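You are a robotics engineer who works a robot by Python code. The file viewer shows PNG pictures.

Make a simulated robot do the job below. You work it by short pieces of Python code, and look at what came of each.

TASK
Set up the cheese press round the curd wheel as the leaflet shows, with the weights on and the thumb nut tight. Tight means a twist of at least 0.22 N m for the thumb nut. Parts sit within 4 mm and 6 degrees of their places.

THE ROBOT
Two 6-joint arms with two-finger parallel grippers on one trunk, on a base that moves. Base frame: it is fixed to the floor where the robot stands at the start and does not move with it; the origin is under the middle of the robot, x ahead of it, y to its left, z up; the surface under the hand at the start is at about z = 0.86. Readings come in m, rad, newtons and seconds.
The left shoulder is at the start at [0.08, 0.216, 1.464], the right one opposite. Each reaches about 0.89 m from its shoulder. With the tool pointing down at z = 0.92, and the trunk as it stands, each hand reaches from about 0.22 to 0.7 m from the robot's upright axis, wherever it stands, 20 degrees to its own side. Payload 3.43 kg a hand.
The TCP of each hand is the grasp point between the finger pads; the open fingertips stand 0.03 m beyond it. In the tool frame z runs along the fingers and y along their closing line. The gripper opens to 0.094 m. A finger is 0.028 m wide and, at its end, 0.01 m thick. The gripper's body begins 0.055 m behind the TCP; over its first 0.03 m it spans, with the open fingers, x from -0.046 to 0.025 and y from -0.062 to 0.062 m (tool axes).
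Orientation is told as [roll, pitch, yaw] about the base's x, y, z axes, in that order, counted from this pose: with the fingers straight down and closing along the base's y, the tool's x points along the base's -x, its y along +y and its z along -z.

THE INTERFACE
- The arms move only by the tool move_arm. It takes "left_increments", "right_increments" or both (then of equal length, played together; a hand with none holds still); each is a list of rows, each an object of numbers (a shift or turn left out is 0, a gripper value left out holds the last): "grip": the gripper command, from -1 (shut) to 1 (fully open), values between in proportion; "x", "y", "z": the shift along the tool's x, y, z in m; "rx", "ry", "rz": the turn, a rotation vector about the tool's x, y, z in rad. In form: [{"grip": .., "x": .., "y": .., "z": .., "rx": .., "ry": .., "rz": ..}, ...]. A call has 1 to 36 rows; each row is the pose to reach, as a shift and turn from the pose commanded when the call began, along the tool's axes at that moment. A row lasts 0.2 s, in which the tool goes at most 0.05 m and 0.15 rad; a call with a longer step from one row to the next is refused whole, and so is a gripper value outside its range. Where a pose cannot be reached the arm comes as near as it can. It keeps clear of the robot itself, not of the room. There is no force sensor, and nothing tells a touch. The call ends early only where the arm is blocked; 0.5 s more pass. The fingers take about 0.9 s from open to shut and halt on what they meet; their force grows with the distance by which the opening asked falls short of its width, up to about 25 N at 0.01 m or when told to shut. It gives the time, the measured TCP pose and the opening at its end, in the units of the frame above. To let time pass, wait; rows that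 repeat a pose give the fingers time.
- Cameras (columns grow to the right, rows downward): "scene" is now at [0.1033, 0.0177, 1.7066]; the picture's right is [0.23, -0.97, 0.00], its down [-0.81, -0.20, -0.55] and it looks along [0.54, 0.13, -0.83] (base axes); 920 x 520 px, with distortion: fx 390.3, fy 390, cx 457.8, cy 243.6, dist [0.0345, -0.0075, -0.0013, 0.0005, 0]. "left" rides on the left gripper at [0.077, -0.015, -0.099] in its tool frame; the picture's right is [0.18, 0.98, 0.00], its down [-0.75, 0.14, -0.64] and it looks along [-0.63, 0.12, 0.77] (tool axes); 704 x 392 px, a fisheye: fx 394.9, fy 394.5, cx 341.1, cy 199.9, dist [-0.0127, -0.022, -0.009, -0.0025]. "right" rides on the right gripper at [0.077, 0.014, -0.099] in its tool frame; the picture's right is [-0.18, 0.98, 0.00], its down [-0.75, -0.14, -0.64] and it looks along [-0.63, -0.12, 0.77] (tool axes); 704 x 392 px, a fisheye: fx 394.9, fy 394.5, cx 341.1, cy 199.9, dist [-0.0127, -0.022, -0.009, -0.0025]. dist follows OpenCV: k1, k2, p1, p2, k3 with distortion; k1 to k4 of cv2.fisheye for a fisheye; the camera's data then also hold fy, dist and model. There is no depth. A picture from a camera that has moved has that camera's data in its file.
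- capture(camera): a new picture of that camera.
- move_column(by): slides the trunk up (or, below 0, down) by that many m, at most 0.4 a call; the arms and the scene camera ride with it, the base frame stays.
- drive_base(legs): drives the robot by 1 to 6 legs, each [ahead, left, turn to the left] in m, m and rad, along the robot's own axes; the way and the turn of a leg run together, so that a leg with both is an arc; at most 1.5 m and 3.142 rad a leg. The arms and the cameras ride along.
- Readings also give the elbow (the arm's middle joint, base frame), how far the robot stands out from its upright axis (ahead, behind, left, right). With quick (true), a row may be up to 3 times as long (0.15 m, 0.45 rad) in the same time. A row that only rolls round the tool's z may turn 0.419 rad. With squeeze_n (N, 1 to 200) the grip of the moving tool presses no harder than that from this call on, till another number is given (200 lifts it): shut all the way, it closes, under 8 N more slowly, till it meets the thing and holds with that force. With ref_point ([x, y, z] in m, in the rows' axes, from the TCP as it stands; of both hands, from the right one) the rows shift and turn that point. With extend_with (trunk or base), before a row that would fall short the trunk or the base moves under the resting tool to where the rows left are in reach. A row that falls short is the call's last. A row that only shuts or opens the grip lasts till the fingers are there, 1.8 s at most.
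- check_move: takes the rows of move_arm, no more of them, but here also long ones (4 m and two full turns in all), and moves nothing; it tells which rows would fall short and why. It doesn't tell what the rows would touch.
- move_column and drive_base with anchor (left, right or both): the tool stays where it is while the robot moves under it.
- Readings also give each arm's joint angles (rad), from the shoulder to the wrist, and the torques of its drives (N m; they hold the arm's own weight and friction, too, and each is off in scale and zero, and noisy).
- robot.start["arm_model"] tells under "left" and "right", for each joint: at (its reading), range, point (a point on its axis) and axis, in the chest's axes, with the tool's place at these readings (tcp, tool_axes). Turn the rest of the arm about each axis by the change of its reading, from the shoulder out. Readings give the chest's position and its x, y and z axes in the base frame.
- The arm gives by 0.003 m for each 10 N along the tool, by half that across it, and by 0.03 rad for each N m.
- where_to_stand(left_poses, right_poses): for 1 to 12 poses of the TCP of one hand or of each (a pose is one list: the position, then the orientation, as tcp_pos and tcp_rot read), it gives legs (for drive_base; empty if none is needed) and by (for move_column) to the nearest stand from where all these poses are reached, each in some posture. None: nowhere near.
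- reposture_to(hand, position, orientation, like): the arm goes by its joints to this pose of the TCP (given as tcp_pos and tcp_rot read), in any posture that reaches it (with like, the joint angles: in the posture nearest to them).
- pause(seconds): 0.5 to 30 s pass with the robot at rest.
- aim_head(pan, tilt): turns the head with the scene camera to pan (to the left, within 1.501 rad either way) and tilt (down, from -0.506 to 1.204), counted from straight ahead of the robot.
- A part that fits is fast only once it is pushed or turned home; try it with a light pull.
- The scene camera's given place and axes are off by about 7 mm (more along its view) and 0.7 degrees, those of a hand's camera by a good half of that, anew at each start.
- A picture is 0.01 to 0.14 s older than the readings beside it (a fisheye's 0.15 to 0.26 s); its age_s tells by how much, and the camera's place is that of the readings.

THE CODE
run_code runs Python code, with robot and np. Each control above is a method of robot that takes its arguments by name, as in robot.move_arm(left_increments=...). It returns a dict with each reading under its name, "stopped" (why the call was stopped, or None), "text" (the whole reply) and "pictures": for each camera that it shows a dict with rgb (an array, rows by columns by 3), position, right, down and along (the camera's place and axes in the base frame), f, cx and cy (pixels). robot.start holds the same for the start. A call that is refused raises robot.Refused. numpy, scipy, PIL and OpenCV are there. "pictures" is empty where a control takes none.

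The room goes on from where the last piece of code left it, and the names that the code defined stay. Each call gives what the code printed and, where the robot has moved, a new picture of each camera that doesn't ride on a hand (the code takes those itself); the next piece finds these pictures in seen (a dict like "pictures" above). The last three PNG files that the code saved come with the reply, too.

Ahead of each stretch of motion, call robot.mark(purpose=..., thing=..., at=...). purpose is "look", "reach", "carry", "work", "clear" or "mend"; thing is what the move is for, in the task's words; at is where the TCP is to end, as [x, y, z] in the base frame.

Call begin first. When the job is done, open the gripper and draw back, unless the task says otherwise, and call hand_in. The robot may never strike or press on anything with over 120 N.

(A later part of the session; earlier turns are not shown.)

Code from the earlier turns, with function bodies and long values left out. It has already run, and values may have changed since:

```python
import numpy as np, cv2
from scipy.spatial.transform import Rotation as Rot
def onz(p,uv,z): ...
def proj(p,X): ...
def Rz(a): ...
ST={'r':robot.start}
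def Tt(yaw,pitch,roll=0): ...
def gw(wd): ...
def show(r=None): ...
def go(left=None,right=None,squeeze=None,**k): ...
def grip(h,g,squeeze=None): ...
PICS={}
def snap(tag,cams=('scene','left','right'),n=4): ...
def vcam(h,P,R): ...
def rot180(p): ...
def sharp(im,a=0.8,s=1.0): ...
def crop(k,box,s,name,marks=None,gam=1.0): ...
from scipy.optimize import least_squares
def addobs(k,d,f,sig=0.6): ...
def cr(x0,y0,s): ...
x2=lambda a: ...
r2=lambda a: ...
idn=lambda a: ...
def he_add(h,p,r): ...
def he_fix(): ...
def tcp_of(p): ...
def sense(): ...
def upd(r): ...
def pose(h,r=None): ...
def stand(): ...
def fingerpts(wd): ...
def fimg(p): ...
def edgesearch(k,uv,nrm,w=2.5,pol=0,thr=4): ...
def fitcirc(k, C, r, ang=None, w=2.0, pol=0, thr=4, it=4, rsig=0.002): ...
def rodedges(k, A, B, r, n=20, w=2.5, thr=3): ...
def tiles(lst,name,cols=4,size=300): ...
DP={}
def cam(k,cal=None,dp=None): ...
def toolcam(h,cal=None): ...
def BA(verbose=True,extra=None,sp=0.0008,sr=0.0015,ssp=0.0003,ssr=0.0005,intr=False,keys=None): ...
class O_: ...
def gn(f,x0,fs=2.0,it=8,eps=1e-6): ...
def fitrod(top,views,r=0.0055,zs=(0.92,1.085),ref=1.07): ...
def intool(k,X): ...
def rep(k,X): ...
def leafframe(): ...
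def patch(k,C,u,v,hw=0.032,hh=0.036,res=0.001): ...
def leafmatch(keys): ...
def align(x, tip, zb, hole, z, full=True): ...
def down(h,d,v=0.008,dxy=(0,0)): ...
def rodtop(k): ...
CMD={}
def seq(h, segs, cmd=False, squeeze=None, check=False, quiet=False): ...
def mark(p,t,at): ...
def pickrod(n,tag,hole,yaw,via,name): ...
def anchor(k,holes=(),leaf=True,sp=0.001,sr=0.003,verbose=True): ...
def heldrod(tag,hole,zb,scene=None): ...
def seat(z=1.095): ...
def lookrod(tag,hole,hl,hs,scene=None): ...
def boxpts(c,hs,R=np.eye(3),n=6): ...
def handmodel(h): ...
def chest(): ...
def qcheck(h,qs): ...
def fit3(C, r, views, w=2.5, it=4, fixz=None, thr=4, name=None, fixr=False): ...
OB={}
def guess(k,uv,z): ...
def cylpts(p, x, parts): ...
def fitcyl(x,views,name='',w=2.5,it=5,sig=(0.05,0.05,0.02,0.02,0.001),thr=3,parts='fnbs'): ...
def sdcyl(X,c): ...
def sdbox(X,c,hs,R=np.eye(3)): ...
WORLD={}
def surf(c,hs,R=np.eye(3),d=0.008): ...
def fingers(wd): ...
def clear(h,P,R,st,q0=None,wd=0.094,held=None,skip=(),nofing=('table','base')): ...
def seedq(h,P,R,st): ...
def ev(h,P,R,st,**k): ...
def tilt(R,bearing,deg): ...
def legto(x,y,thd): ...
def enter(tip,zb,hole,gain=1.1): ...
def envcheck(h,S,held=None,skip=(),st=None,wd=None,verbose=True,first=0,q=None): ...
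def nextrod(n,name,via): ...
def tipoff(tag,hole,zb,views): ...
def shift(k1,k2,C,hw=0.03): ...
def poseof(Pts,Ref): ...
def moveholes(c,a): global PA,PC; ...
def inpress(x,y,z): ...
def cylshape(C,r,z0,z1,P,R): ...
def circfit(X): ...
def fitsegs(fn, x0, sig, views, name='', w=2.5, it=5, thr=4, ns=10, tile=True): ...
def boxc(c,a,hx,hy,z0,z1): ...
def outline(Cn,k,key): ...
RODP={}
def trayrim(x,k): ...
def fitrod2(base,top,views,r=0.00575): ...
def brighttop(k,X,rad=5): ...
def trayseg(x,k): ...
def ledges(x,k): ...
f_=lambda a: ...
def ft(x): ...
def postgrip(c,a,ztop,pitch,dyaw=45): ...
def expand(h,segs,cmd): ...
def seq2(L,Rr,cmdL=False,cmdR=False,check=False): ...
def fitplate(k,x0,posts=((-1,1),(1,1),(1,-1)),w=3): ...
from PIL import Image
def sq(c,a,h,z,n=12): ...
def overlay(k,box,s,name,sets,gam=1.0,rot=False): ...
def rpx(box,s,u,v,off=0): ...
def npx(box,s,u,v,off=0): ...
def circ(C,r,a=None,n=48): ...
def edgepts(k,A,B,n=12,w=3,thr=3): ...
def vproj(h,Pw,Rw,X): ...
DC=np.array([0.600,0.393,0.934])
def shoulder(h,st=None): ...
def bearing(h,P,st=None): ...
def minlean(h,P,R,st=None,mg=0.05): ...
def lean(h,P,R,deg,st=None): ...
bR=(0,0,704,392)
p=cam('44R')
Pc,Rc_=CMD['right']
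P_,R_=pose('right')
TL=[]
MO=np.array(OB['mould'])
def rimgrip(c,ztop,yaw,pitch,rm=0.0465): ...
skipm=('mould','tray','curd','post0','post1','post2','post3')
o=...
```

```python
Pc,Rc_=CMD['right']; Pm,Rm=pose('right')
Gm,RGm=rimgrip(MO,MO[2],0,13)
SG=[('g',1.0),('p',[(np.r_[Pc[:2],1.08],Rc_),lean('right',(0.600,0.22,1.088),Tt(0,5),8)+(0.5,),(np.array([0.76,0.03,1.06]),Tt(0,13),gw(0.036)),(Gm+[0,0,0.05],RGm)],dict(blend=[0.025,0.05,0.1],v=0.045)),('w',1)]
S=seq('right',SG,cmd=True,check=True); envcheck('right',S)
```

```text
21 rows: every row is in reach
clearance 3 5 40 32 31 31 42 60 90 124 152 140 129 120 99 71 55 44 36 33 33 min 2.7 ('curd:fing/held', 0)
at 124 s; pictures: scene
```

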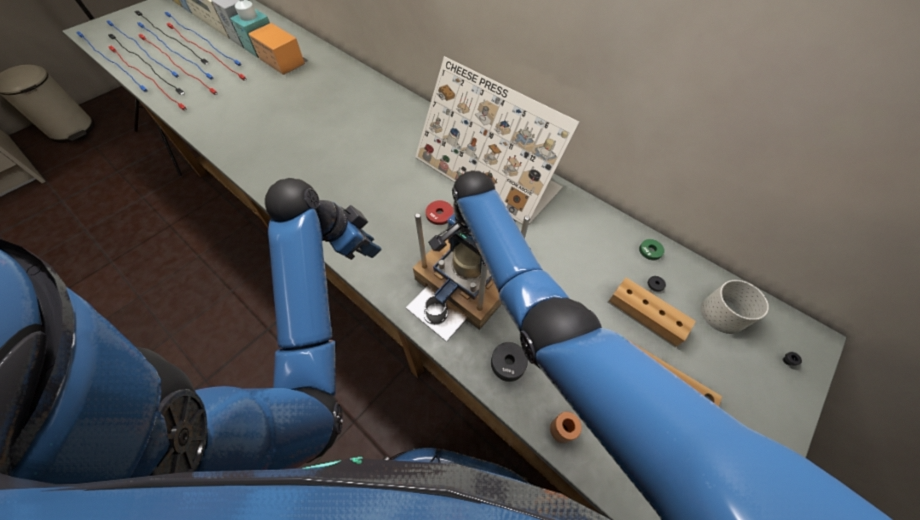

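```python
mark('clear','curd wheel',np.r_[Pc[:2],1.08])
SG1=[('g',1.0),('p',[(np.r_[Pc[:2],1.03],Rc_)],dict(v=0.045))]
# one flowing path; the mark names the next grasp
mark('reach','mould',Gm)
seq('right',SG,cmd=True)
snap('46'); anchor('46S')
TL=[]
x=fitcyl(MO,['46R'],'mould',w=5,parts='fnbs',sig=(0.05,0.05,0.02,0.02,0.001))
for k in ('46L','46S'): xx=fitcyl((0.6003,0.3933,0.979,0.040,0.939),[k],'curd',w=3,parts='fnsb',sig=(0.05,0.05,0.001,0.0001,0.001))
xx=fitcyl((0.6003,0.3933,0.979,0.040,0.939),['46L','46S'],'curd',w=3,parts='nsb',sig=(0.05,0.05,0.01,0.0001,0.01))
tiles(TL[:3],'b.png',3,450)
overlay('46R',(0,0,704,392),1.5,'a.png',[(circ(x[:3],x[3]),(255,0,255))],rot=True);
```

```text
right 21 rows t 129.5 at [ 0.9257 -0.1668  1.012 ] err mm [1.5 0.8 3. ] rot mrad [0.5 4.6 0.5] w 0.0396 tq [-0.26, 19.2, -0.24, 7.31, -0.03, 0.33, 0.01] chest z 1.5036
46S anchored on 18 [] [ 0.   0.   0.1 -0.3  0.2  0. ] res px 0.05
mould    [ 0.9224 -0.1235  0.9429  0.0463  0.8588] rms 0.25 [('46R', 26)]
curd     [0.5997 0.3929 0.9785 0.04   0.939 ] rms 0.24 [('46L', 50)]
curd     [0.5989 0.3922 0.979  0.04   0.9389] rms 0.21 [('46S', 52)]
curd     [0.6    0.3927 0.9783 0.04   0.937 ] rms 0.24 [('46L', 35), ('46S', 30)]
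at 130 s; pictures: scene, b.png, a.png
```

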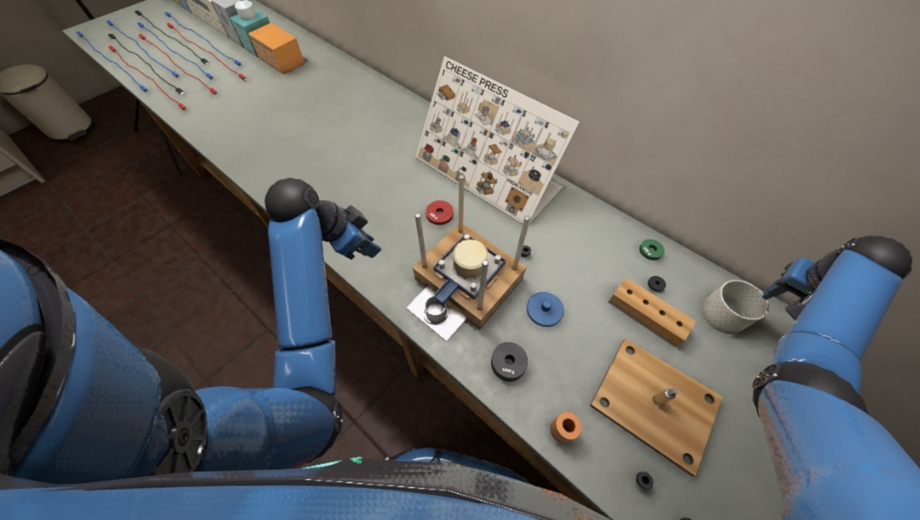

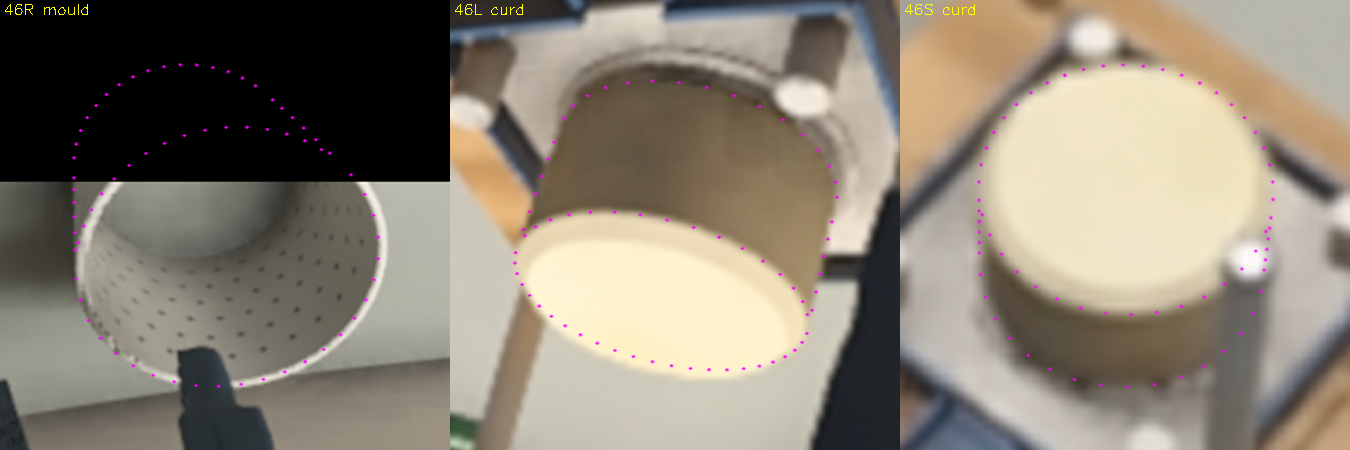

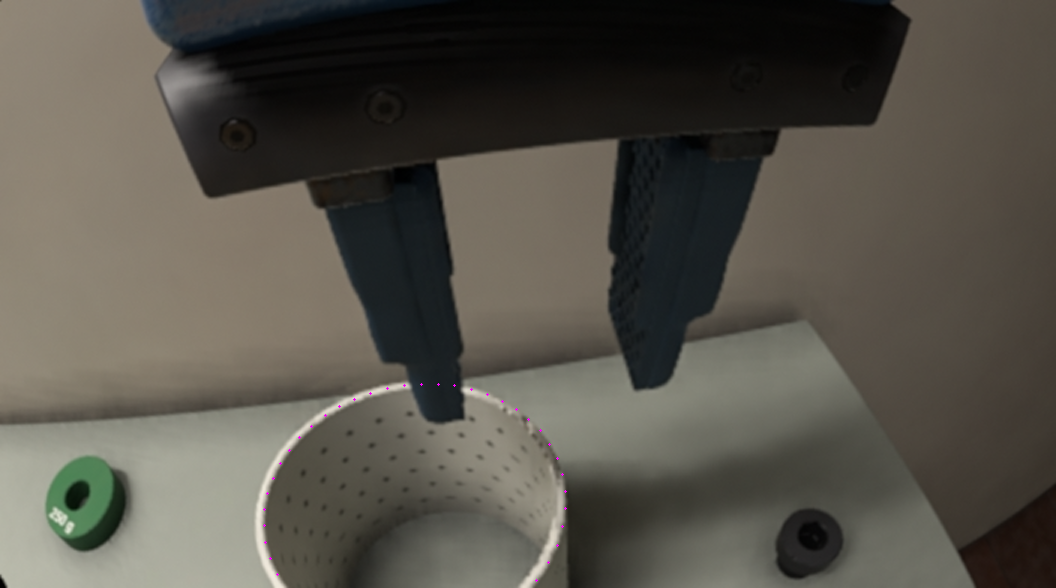

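```python
for z in (0.9437,0.941,0.946):
    oi=fitcirc('46R',(0.9224,-0.1225,z),0.0450,pol=1,w=3); oo=fitcirc('46R',(0.9224,-0.1225,z),0.048,pol=-1,w=3)
    print(z,[(np.round(o['c'],4),round(o['r'],4),round(o['rms'],2),round(o['share'],2)) for o in(oi,oo)])
ob=fitcirc('46R',(0.9224,-0.1225,0.859),0.045,ang=np.linspace(-60,60,30),pol=-1,w=6,rsig=0.0002,thr=2); print(ob['c'],ob['r'],ob['rms'])
o=fitcirc('46S',(0.9224,-0.1225,0.9437),0.045,pol=1,w=2); print(o['c'],o['r'])
oi=fitcirc('46R',(0.9224,-0.1225,0.9437),0.0450,pol=1,w=3)
overlay('46R',(300,0,560,160),5,'a.png',[(circ(oi['c'],oi['r']),(255,0,255)),(circ(oi['c'],oi['r']+0.003),(0,255,0)),(circ(np.r_[oi['c'][:2],0.859],oi['r']),(255,0,0))],rot=True,gam=0.8);
```

```text
0.9437 [(array([ 0.9217, -0.122 ,  0.9437]), np.float64(0.0445), 0.12, 0.52), (array([ 0.9219, -0.1221,  0.9437]), np.float64(0.0474), 0.13, 0.54)]
0.941 [(array([ 0.9235, -0.1214,  0.941 ]), np.float64(0.0453), 0.12, 0.52), (array([ 0.9237, -0.1215,  0.941 ]), np.float64(0.0483), 0.12, 0.54)]
0.946 [(array([ 0.9201, -0.1225,  0.946 ]), np.float64(0.0438), 0.14, 0.52), (array([ 0.9203, -0.1225,  0.946 ]), np.float64(0.0467), 0.13, 0.54)]
[ 0.9222 -0.1219  0.859 ] 0.044954138040199015 0.27387090316016865
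[ 0.9234 -0.1214  0.9437] 0.043913771207520644
at 130 s; pictures: a.png
```

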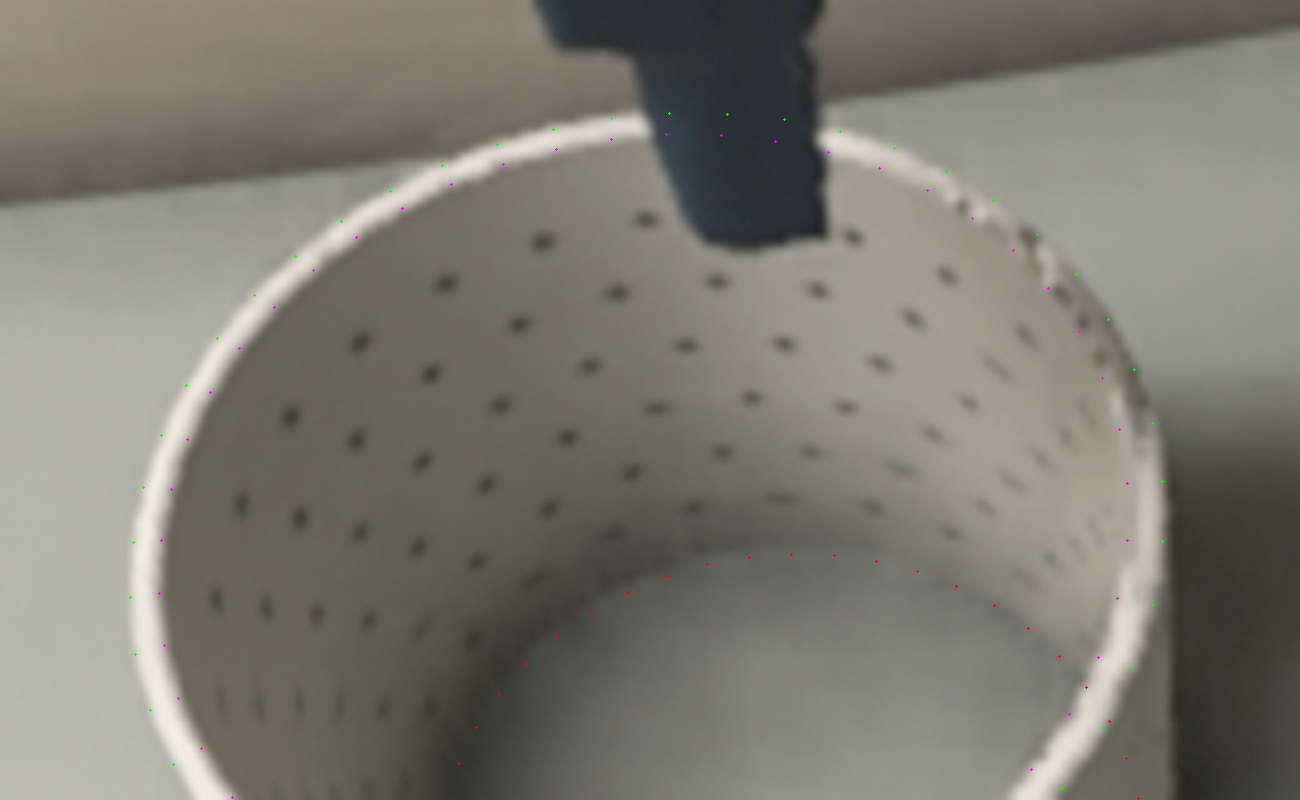

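```python
MO=np.array([0.9225,-0.1218,0.9425,0.0478,0.859])
def rimgrip(c,ztop,yaw,pitch,rm=0.0453):
    dz=0.012*np.cos(np.radians(pitch))+0.014*np.sin(np.radians(pitch))+0.0005
    d=Rz(np.radians(yaw))@[-0.0225*np.sin(np.radians(pitch)),-rm,0]
    return np.array([c[0]+d[0],c[1]+d[1],ztop+dz]),Tt(yaw,pitch)
Gm,RGm=rimgrip(MO,MO[2],0,13); print(Gm)
mark('reach','mould',Gm)
seq('right',[('p',[(Gm+[0,0,0.025],RGm,gw(0.024)),(Gm,RGm)],dict(v=0.02,blend=0.01)),('w',1)])
snap('47',('right',))
P_,R_=pose('right')
for z in (0.9425,):
    oi=fitcirc('47R',(0.9225,-0.1218,z),0.0449,pol=1,w=5); oo=fitcirc('47R',(0.9225,-0.1218,z),0.0478,pol=-1,w=5)
    print(z,[(np.round(o['c'],4),round(o['r'],4),round(o['rms'],2),round(o['share'],2)) for o in(oi,oo)])
print(Rz(0).T@(oi['c']-P_))
overlay('47R',(0,0,704,392),1.5,'a.png',[(circ(oi['c'],oi['r']),(255,0,255))],rot=True);
```

```text
[ 0.9174 -0.1671  0.9578]
right 5 rows t 131.5 at [ 0.9185 -0.1662  0.9568] err mm [ 1.   0.9 -1.1] rot mrad [-1.5 -2.7 -5.1] w 0.0237 tq [0.05, 19.69, -0.11, 6.72, 0.01, 0.35, -0.06] chest z 1.5036
0.9425 [(array([ 0.9239, -0.1199,  0.9425]), np.float64(0.0448), 0.14, 0.67), (array([ 0.9243, -0.1201,  0.9425]), np.float64(0.0482), 0.27, 0.67)]
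[ 0.0054  0.0463 -0.0143]
at 131 s; pictures: scene, a.png
```

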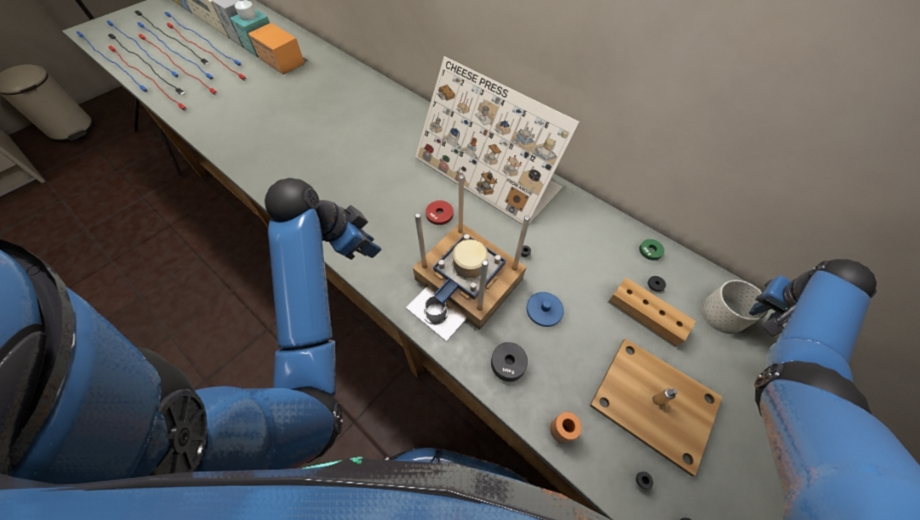

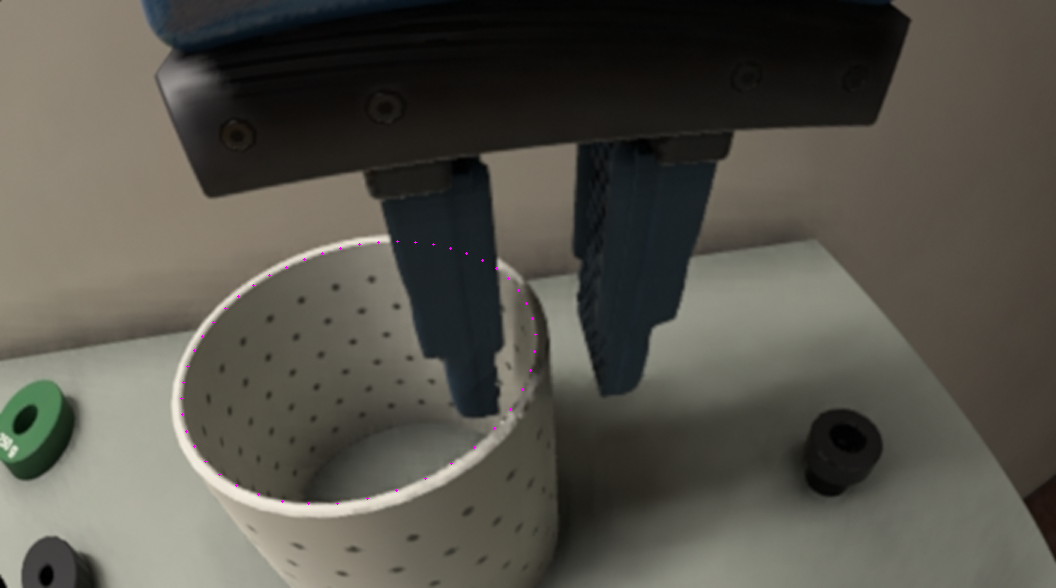

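```python
Pc,Rc_=CMD['right']
seq('right',[('p',[(Pc+[0,0.0008,0.0012],Rc_,gw(0.014))]),('g',-1),('w',1)],cmd=True,squeeze=200)
snap('48',('right',)); Pg_,Rg_=pose('right')
Pc,Rc_=CMD['right']
assert 0.002<ST['r']['right_gripper_width']<0.009
mark('carry','mould',rimgrip(DC,1.012,8,13)[0])
seq('right',[('p',[(Pc+[0,0,0.03],Rc_)],dict(v=0.02)),('w',1)],cmd=True)
snap('49',('scene','right'))
for k in ('48R','49R'):
    P_,R_=tcp_of(PICS[k]); z=0.9425+P_[2]-Pg_[2]
    oi=fitcirc(k,(P_[0]+0.0054,P_[1]+0.0453,z),0.0449,pol=1,w=5); print(k,oi['c']-P_,oi['r'],oi['rms'])
a=overlay('48R',(250,0,650,300),1.8,None,[],rot=True); b=overlay('49R',(250,0,650,300),1.8,None,[],rot=True)
Image.fromarray(np.hstack([a,b])).save('a.png')
```

```text
right 3 rows t 132.3 at [ 0.9179 -0.1639  0.9584] err mm [ 0.5  2.4 -0.7] rot mrad [ 0. -2. -5.] w 0.0046 tq [0.05, 19.51, -0.32, 6.87, 0.02, 0.28, -0.08] chest z 1.5036
right 4 rows t 133.4 at [ 0.9178 -0.1646  0.9879] err mm [ 0.3  1.7 -1.1] rot mrad [-1.2 -1.5 -5.1] w 0.0043 tq [-0.25, 20.17, -0.36, 7.1, 0.04, 0.35, -0.04] chest z 1.5041
48R [ 0.0067  0.0458 -0.0159] 0.04544846114975925 0.1822075576652105
49R [ 0.0065  0.0459 -0.0159] 0.04527012924944287 0.19972658802932072
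at 133 s; pictures: scene, a.png
```

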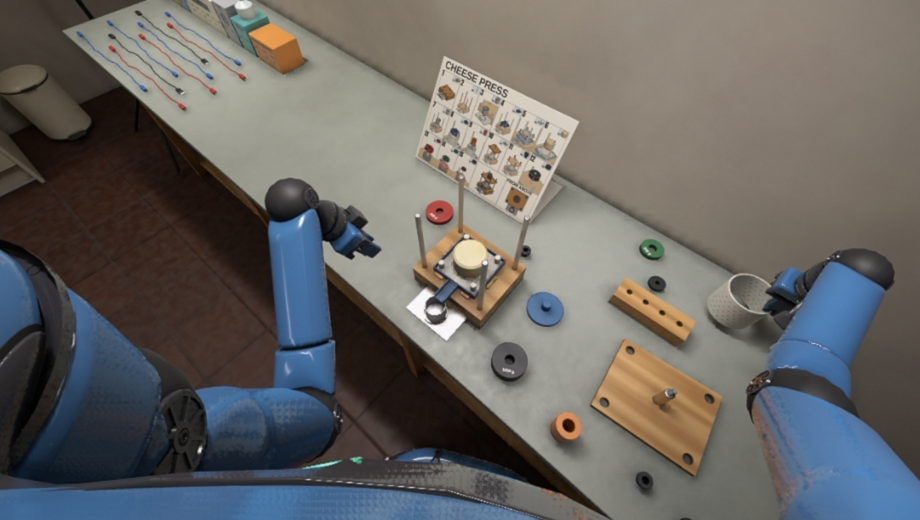

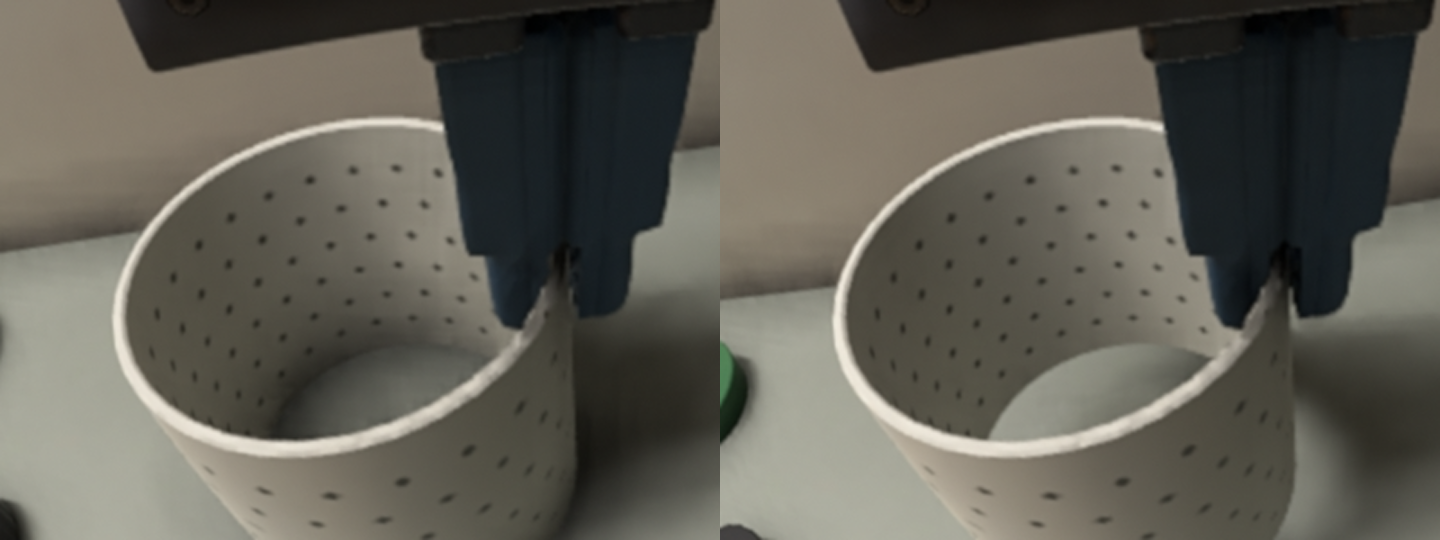

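```python
def fitmould(k,c0,w=4,tl=(0,0),H=0.0838,verbose=True):
    # x: rim centre (3), tilt (bottom offset dx,dy)
    p=cam(k); x=np.r_[c0,tl]; x0=x.copy()
    def pts(y,d=0):
        ax=np.array([-y[3],-y[4],H]); ax/=np.linalg.norm(ax); Rr=Rot.from_rotvec(np.cross([0,0,1],ax)).as_matrix()
        o=np.array(p['position']); a0=np.degrees(np.arctan2(y[1]-o[1],y[0]-o[0]))
        an=np.linspace(0,360,60,endpoint=False)+d
        L=[circ((0,0,0),0.0451,an),circ((0,0,0),0.048,an),circ((0,0,-H),0.0451,a0+np.linspace(-40,55,30)+d)]
        return np.vstack(L)@Rr.T+y[:3]
    for t in range(5):
        uv=proj(p,pts(x)); tg=proj(p,pts(x,0.5))-uv; n=np.c_[tg[:,1],-tg[:,0]]; n/=np.linalg.norm(n,axis=1,keepdims=True)
        cc=np.r_[np.tile(proj(p,x[:3]),(120,1)),np.tile(proj(p,x[:3]+[x[3],x[4],-H]),(30,1))]; n*=np.sign(((uv-cc)*n).sum(1))[:,None]
        ww=w if t<3 else 1.5; r_=[edgesearch(k,uv[s],n[s],ww,pol,th) for s,pol,th in((slice(0,60),1,6),(slice(60,120),-1,6),(slice(120,150),0,2.5))]
        off=np.concatenate([a[0] for a in r_]); ok=np.concatenate([a[1] for a in r_]); E=(uv+n*off[:,None])[ok]
        f=lambda y:np.r_[((proj(p,pts(y))[ok]-E)*n[ok]).sum(1),(y-x0)/0.02]
        o=least_squares(f,x,loss='cauchy',f_scale=0.4,x_scale=0.001); x=o.x
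    if verbose: print(k,np.round(x,4),'rms',round(float(np.sqrt(np.median(o.fun**2))*1.48),2),ok[:60].sum(),ok[60:120].sum(),ok[120:].sum())
    return x,pts(x)
for k in ('47R','48R','49R'):
    P_,R_=tcp_of(PICS[k]); x,Pt=fitmould(k,P_+[0.006,0.0459,-0.0155]); print('   rel TCP',np.round((x[:3]-P_)*1000,1))
overlay('49R',(250,0,650,300),3,'a.png',[(Pt,(255,0,255))],rot=True);
```

```text
47R [ 0.9242 -0.12    0.9423 -0.0002  0.    ] rms 0.25 42 41 18
   rel TCP [  5.7  46.2 -14.5]
48R [ 0.9232 -0.1187  0.9439 -0.0002 -0.0002] rms 0.36 47 46 19
   rel TCP [  5.3  45.2 -14.5]
49R [ 0.9232 -0.1193  0.9732 -0.0002 -0.0002] rms 0.21 46 46 28
   rel TCP [  5.4  45.3 -14.7]
at 133 s; pictures: a.png
```

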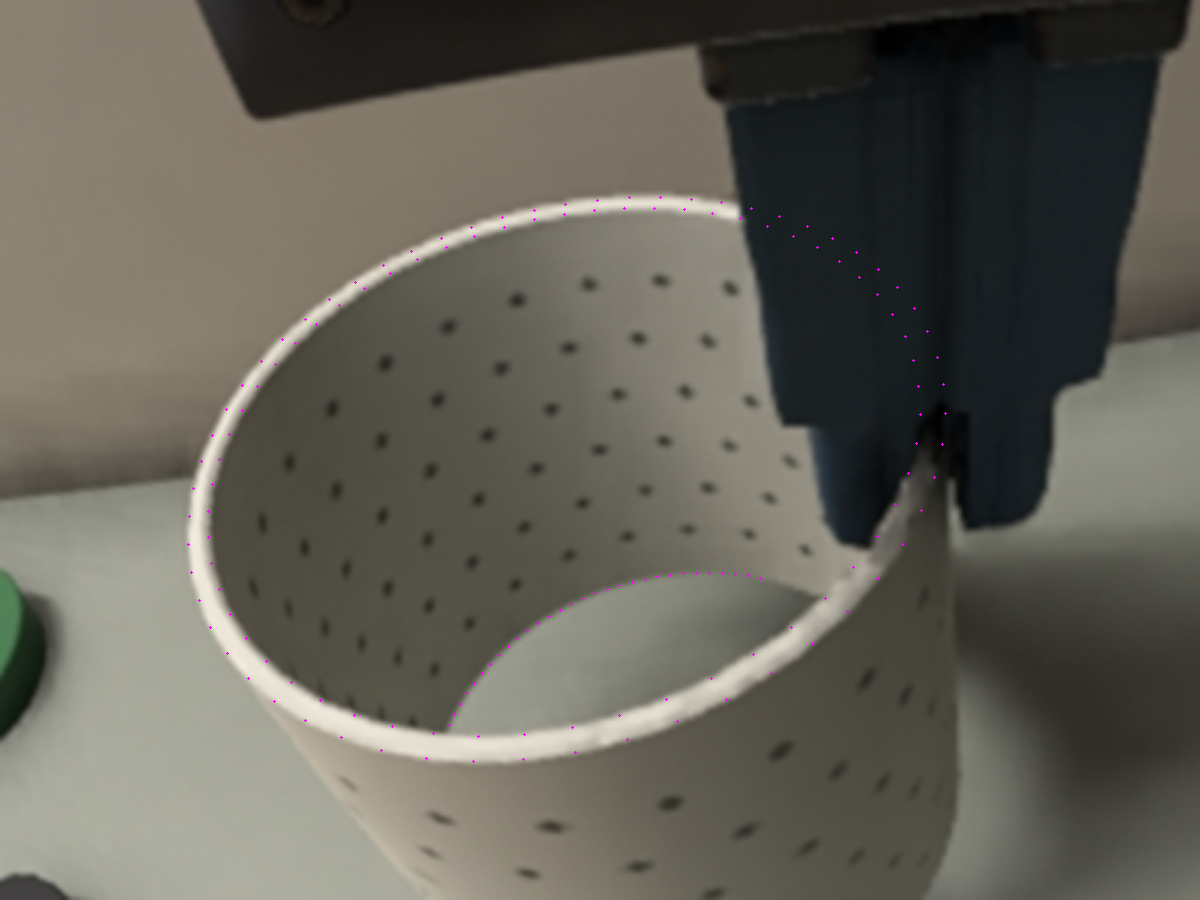

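```python
P_,R_=pose('right'); relm=np.array([0.0054,0.0453,-0.0147]); WORLD.pop('mould',None)
held=cylshape(P_+relm,0.048,P_[2]+relm[2]-0.0838,P_[2]+relm[2],P_,R_)
def mpose(c,yaw): return (np.array(c,float)-Rz(np.radians(yaw))@relm,Rz(np.radians(yaw))@R_)
off=np.array([-0.0026,-0.002,0])
for n in ('rFR','rNR'): print(RODP[n[1:]])
SG=[('p',[mpose((0.90,-0.10,1.03),0),mpose((0.76,0.04,1.05),5),mpose(np.array([0.6005,0.17,1.066])+off,8),mpose(np.array([0.6005,0.235,1.078])+off,8)],dict(blend=[0.04,0.08,0.035],v=0.04)),
    ('p',[mpose(np.array([0.6005,0.30,1.081])+off,8),mpose(np.array([0.600,0.3927,1.081])+off,8)],dict(v=0.028,blend=0.02)),('w',1)]
S=seq('right',SG,check=True); envcheck('right',S,held=held,wd=0.005)
for s in S: print(np.round(s[0]+s[1]@R_.T@relm,4))
```

```text
[ 0.6697  0.3098 -0.0148 -0.0053]
[0.5334 0.3066 0.0129 0.0132]
23 rows: every row is in reach
clearance 47 45 50 54 58 62 65 68 75 88 83 85 82 55 43 32 16 8 11 13 13 14 14 min 7.6 ('rNR:fing/held', 17)
[ 0.9157 -0.113   0.9916]
[ 0.8987 -0.098   1.0213]
[ 0.8731 -0.0731  1.0338]
[ 0.8461 -0.0461  1.0377]
[ 0.8191 -0.0191  1.0416]
[0.7918 0.0076 1.0453]
[0.7638 0.0334 1.0489]
[0.7351 0.0585 1.0522]
[0.7058 0.0827 1.0553]
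[0.676  0.1063 1.0583]
[0.6462 0.1299 1.0612]
[0.6169 0.154  1.0643]
[0.5993 0.1866 1.0695]
[0.5979 0.2181 1.0753]
[0.5979 0.233  1.078 ]
[0.5979 0.2479 1.0787]
[0.5979 0.2751 1.0799]
[0.5979 0.3023 1.0809]
[0.5977 0.3295 1.081 ]
[0.5976 0.3567 1.081 ]
[0.5975 0.3798 1.081 ]
[0.5974 0.3907 1.081 ]
[0.5974 0.3907 1.081 ]
at 133 s; pictures: scene
```

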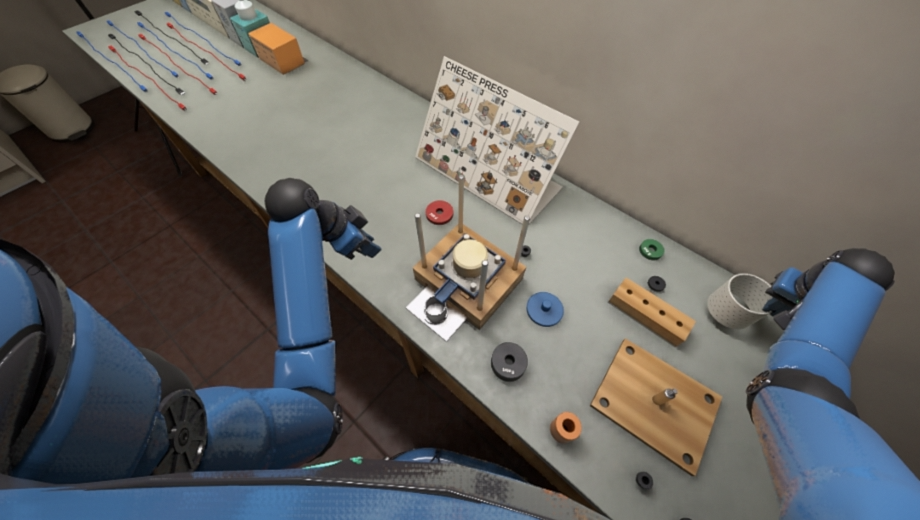

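```python
seq('right',[SG[0],('w',1)])
snap('50'); anchor('50S'); anchor('50R')
P_,R_2=pose('right'); x,Pt=fitmould('50R',P_+R_2@R_.T@relm)
overlay('50R',(0,0,704,392),1.8,'a.png',[(Pt,(255,0,255)),(np.linspace([0.6697,0.3098,0.918],[0.6667,0.3087,1.12],20),(0,255,0)),(np.linspace([0.5334,0.3066,0.918],[0.536,0.309,1.12],20),(0,255,0))],rot=True);
```

```text
right 16 rows t 136.9 at [0.5965 0.1843 1.0907] err mm [-2.4 -3.1 -2. ] rot mrad [-1.1  1.5  0.8] w 0.0043 tq [-0.13, 11.13, -0.37, 7.06, -0.15, 0.24, -0.04] chest z 1.5024
50S anchored on 18 [] [ 0.   0.   0.1 -0.3  0.2  0. ] res px 0.05
50R anchored on 10 [] [ 1.3  0.2  0.8 -1.2 -1.9 -1.9] res px 0.09
50R [ 0.5965  0.2308  1.0754  0.     -0.0007] rms 0.37 42 44 28
at 137 s; pictures: scene, a.png
```

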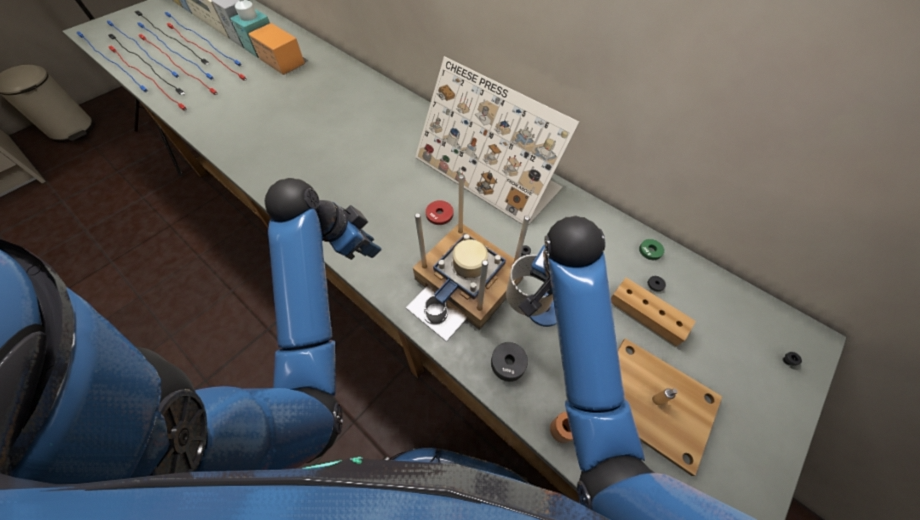

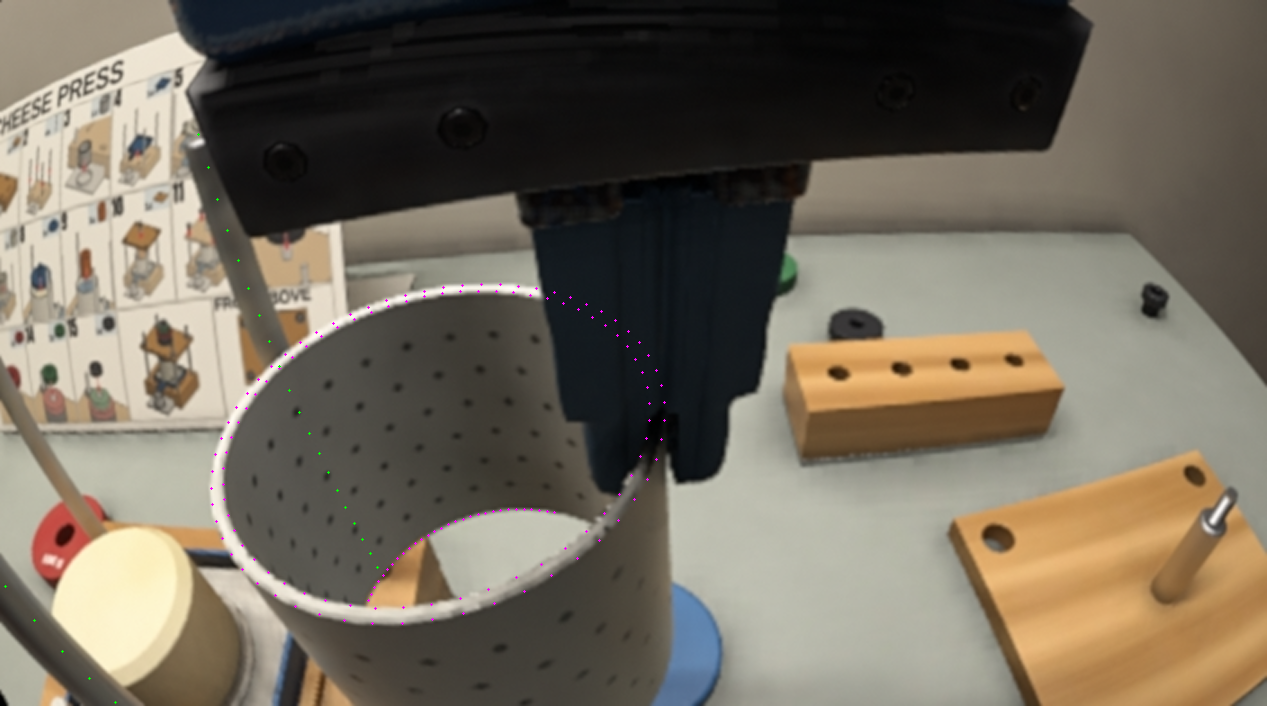

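```python
SG2=[('p',[mpose((0.6005,0.27,1.081),8),mpose((0.600,0.32,1.081),8),mpose((0.5978,0.3912,1.080),8)],dict(v=0.028,blend=0.02)),('w',1)]
S=seq('right',SG2,cmd=True,check=True); envcheck('right',S,held=held,wd=0.005)
seq('right',SG2,cmd=True)
snap('51'); anchor('51S'); anchor('51R')
P_,R_2=pose('right'); x,Pt=fitmould('51R',P_+R_2@R_.T@relm)
overlay('51R',(250,0,650,300),3,'a.png',[(Pt,(255,0,255)),(circ((0.6,0.3927,0.9835),0.0355),(0,255,0))],rot=True);
overlay('51L',(80,60,330,320),4,'b.png',[],gam=0.7,rot=True);
```

```text
8 rows: every row is in reach
clearance 33 18 10 13 13 12 13 13 min 9.8 ('rNR:fing/held', 3)
right 8 rows t 138.8 at [0.597  0.3449 1.0942] err mm [-1.8 -0.7 -0.5] rot mrad [-2.  -0.8  2.9] w 0.0043 tq [0.15, 16.87, -0.19, 7.5, -0.18, 0.27, -0.04] chest z 1.5024
51S anchored on 15 [] [-0.   0.1  0.1 -0.3  0.1  0.2] res px 0.12
51R anchored on 4 [] [ 0.   0.   0.8  0.1 -3.  -0.8] res px 0.08
51R [ 0.5967  0.39    1.0787  0.0001 -0.0008] rms 0.38 43 43 28
at 139 s; pictures: scene, a.png, b.png
```

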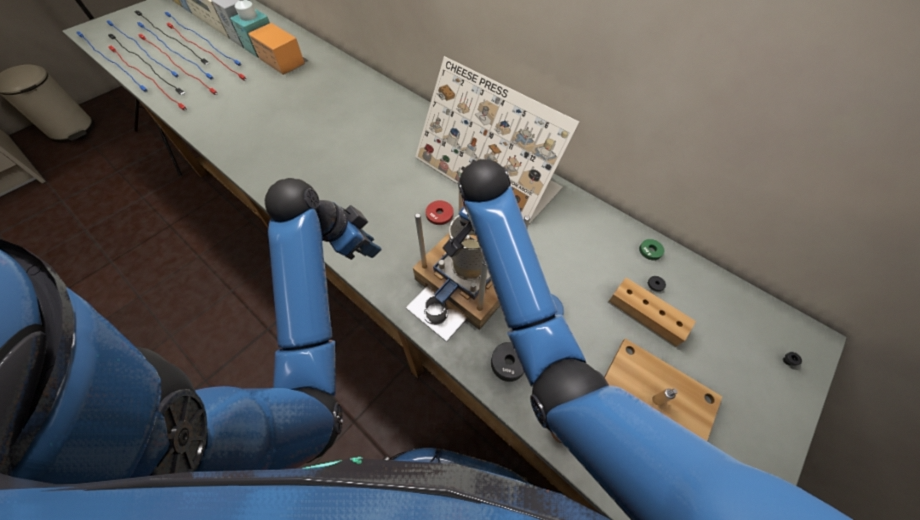

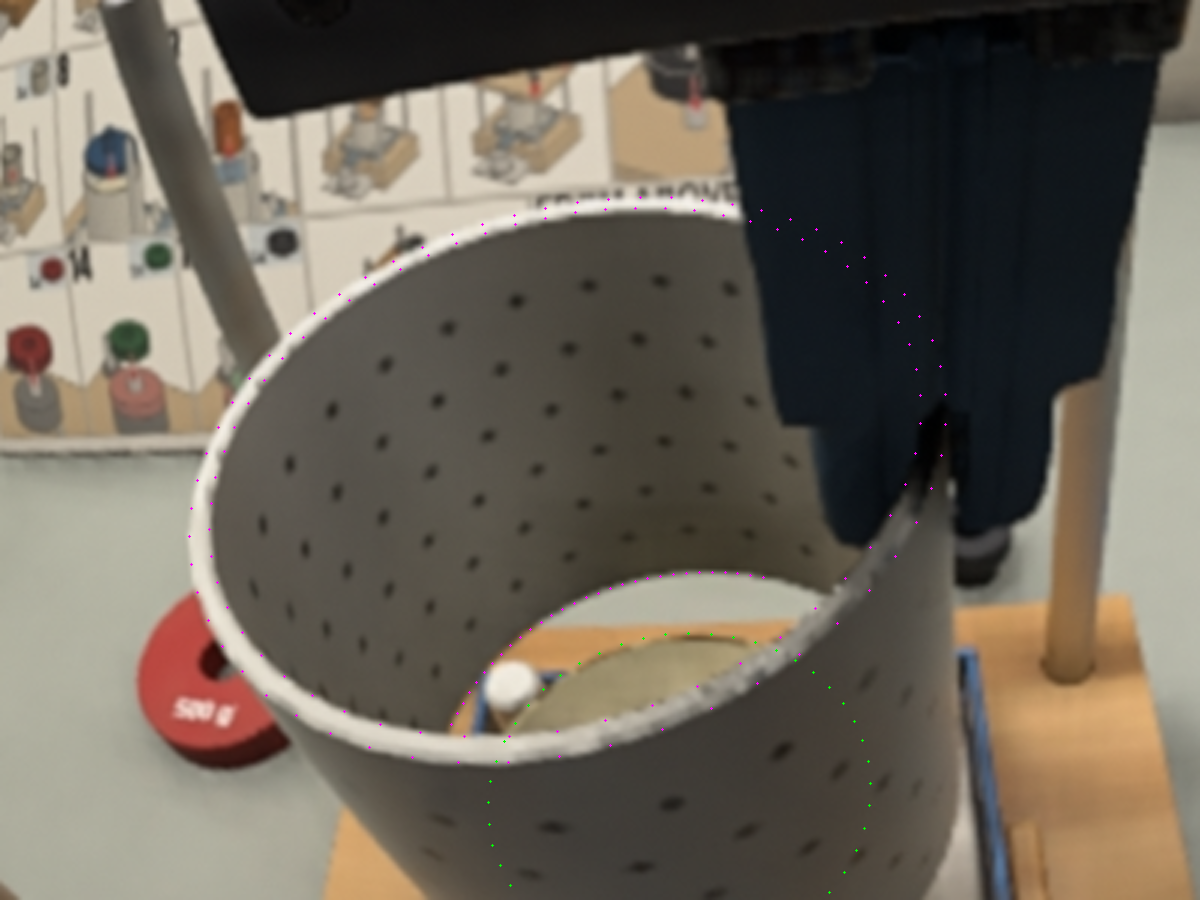

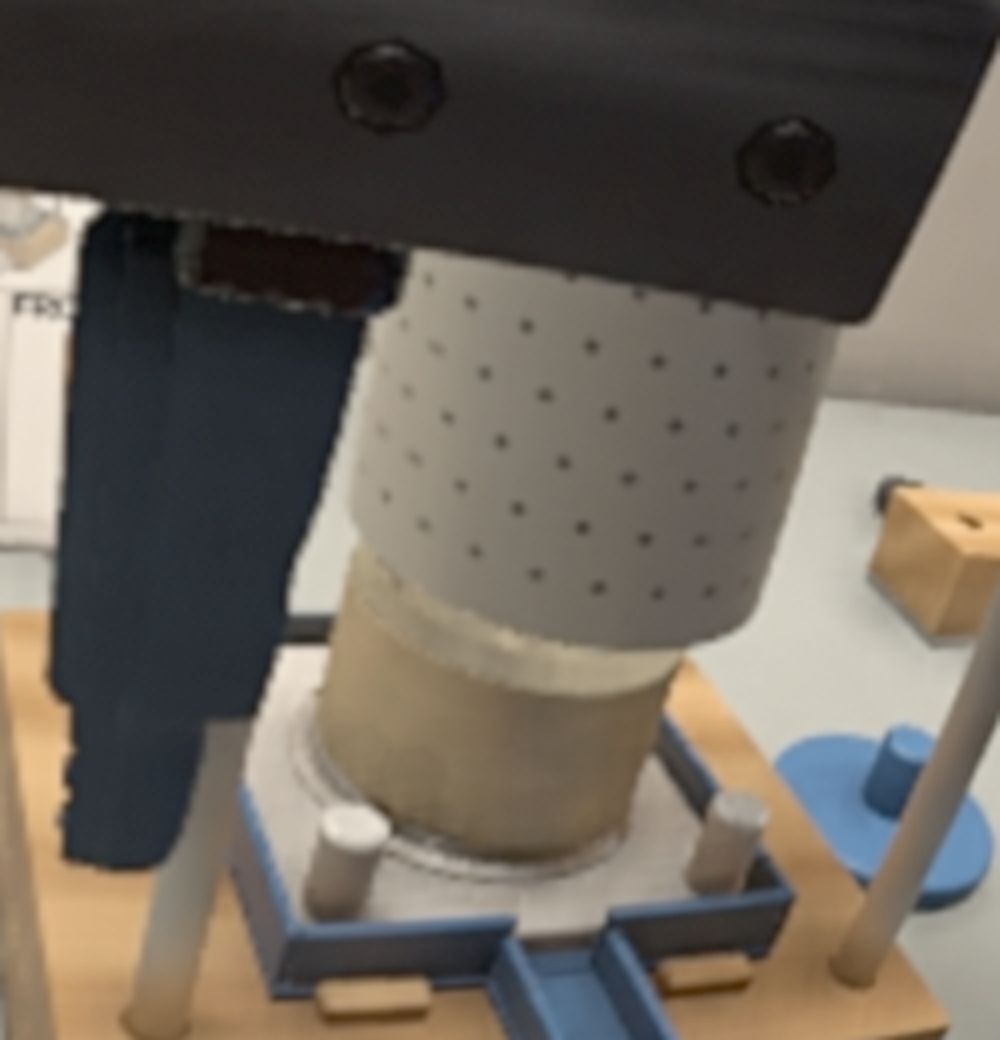

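```python
TL=[]
for k in ('41L','41S'):
    for r_ in (0.0095,0.019,0.0285,0.038):
        o=fitcirc(k,(0.5995,0.3925,0.934),r_,w=1.5,rsig=0.002,thr=2)
        if o: print(k,r_,np.round(o['c'],4),round(o['r'],4),round(o['rms'],2),round(o['share'],2))
a=overlay('41L',(150,90,270,170),7,None,[(circ((0.5995,0.3925,0.934),0.043),(255,0,255))],gam=1.5,rot=True)
b=overlay('51L',(150,90,270,170),7,None,[(circ((0.5995,0.3925,0.934),0.043),(255,0,255)),(circ((0.5997,0.3929,0.937),0.040),(0,255,0))],gam=0.8,rot=True)
Image.fromarray(np.vstack([a,b])).save('a.png')
xm=fitcyl((0.5967,0.3895,1.0787,0.048,0.995),['51L'],'mould',w=3,parts='sb',sig=(0.05,0.05,0.001,0.0001,0.0005))
xc=fitcyl((0.6,0.3927,0.979,0.040,0.937),['51L'],'curd',w=3,parts='nsb',sig=(0.05,0.05,0.001,0.0001,0.001))
tiles(TL,'b.png',2,600)
print(cam('41L')['position'],cam('51L')['position'],DP.get('41L'),DP.get('51L'))
```

```text
41L 0.0095 [0.6002 0.3917 0.934 ] 0.0093 0.47 0.77
41L 0.019 [0.6004 0.391  0.934 ] 0.0196 0.29 0.79
41L 0.0285 [0.5981 0.3918 0.934 ] 0.028 0.31 0.98
41L 0.038 [0.5981 0.3917 0.934 ] 0.0373 0.28 0.96
41S 0.0095 [0.5993 0.3937 0.934 ] 0.0114 0.14 0.88
41S 0.019 [0.5996 0.3937 0.934 ] 0.017 0.1 0.77
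41S 0.0285 [0.5979 0.3918 0.934 ] 0.0289 0.29 0.69
41S 0.038 [0.5978 0.3922 0.934 ] 0.0391 0.29 0.65
mould    [0.5983 0.3879 1.0787 0.048  0.995 ] rms 0.24 [('51L', 22)]
curd     [0.5989 0.3929 0.9791 0.04   0.9342] rms 0.39 [('51L', 39)]
[0.316  0.5413 1.1427] [0.3152 0.5408 1.1409] [0. 0. 0. 0. 0. 0.] None
at 139 s; pictures: a.png, b.png
```

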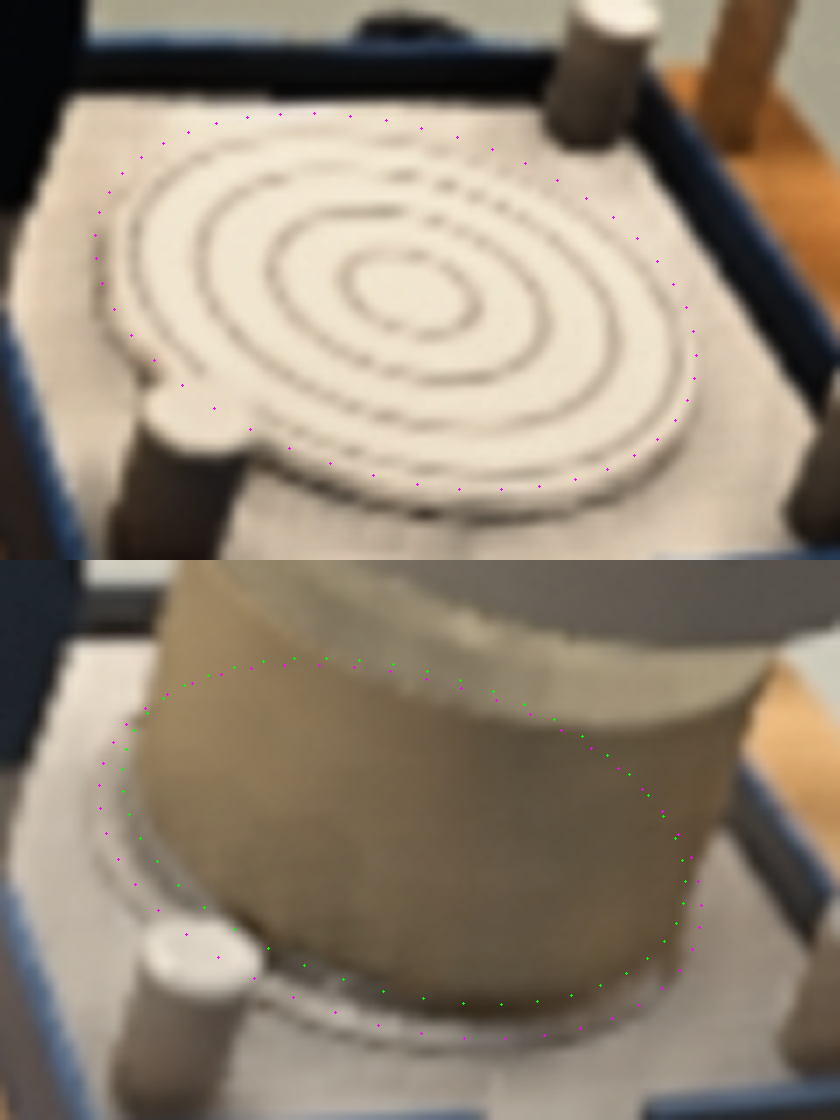

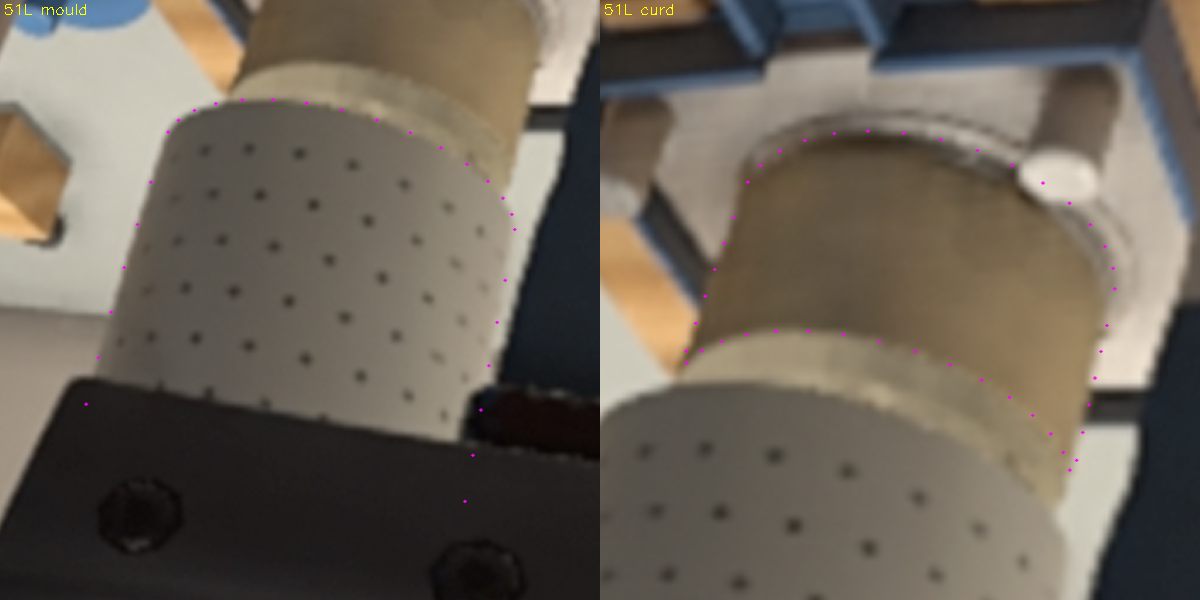

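```python
Pc,Rc_=CMD['right']
seq('right',[('p',[(Pc+[0.003,0.0037,-0.004],Rc_),(Pc+[0.003,0.0037,-0.052],Rc_)],dict(v=0.012,blend=0.003)),('w',1)],cmd=True)
snap('52'); anchor('52S'); anchor('52R')
P_,R_2=pose('right'); x,Pt=fitmould('52R',P_+R_2@R_.T@relm)
TL=[]
xm=fitcyl((*x[:3],0.048,x[2]-0.0838),['52L'],'mould',w=3,parts='nsb',sig=(0.05,0.05,0.001,0.0001,0.0005))
overlay('52R',(200,0,650,300),2.8,'a.png',[(Pt,(255,0,255)),(circ((0.6,0.3927,0.9835),0.0355),(0,255,0))],rot=True);
overlay('52L',(110,60,300,250),5.5,'b.png',[(circ((0.5995,0.3925,0.934),0.043),(255,0,255))],gam=0.7,rot=True);
```

```text
right 7 rows t 140.4 at [0.5988 0.3478 1.041 ] err mm [-3.  -1.4 -1.7] rot mrad [-2.6 -1.2  2.5] w 0.0043 tq [0.24, 16.56, -0.43, 7.3, -0.23, 0.28, -0.01] chest z 1.5048
52S anchored on 16 [] [ 0.   0.1  0.1 -0.3  0.2  0. ] res px 0.05
52R anchored on 4 [] [ 0.3  0.5  0.6 -0.8 -1.2  0.7] res px 0.09
52R [ 0.5988  0.3936  1.0259  0.0001 -0.0005] rms 0.49 39 45 0
mould    [0.5986 0.3932 1.0306 0.048  0.942 ] rms 0.34 [('52L', 31)]
at 140 s; pictures: scene, a.png, b.png
```

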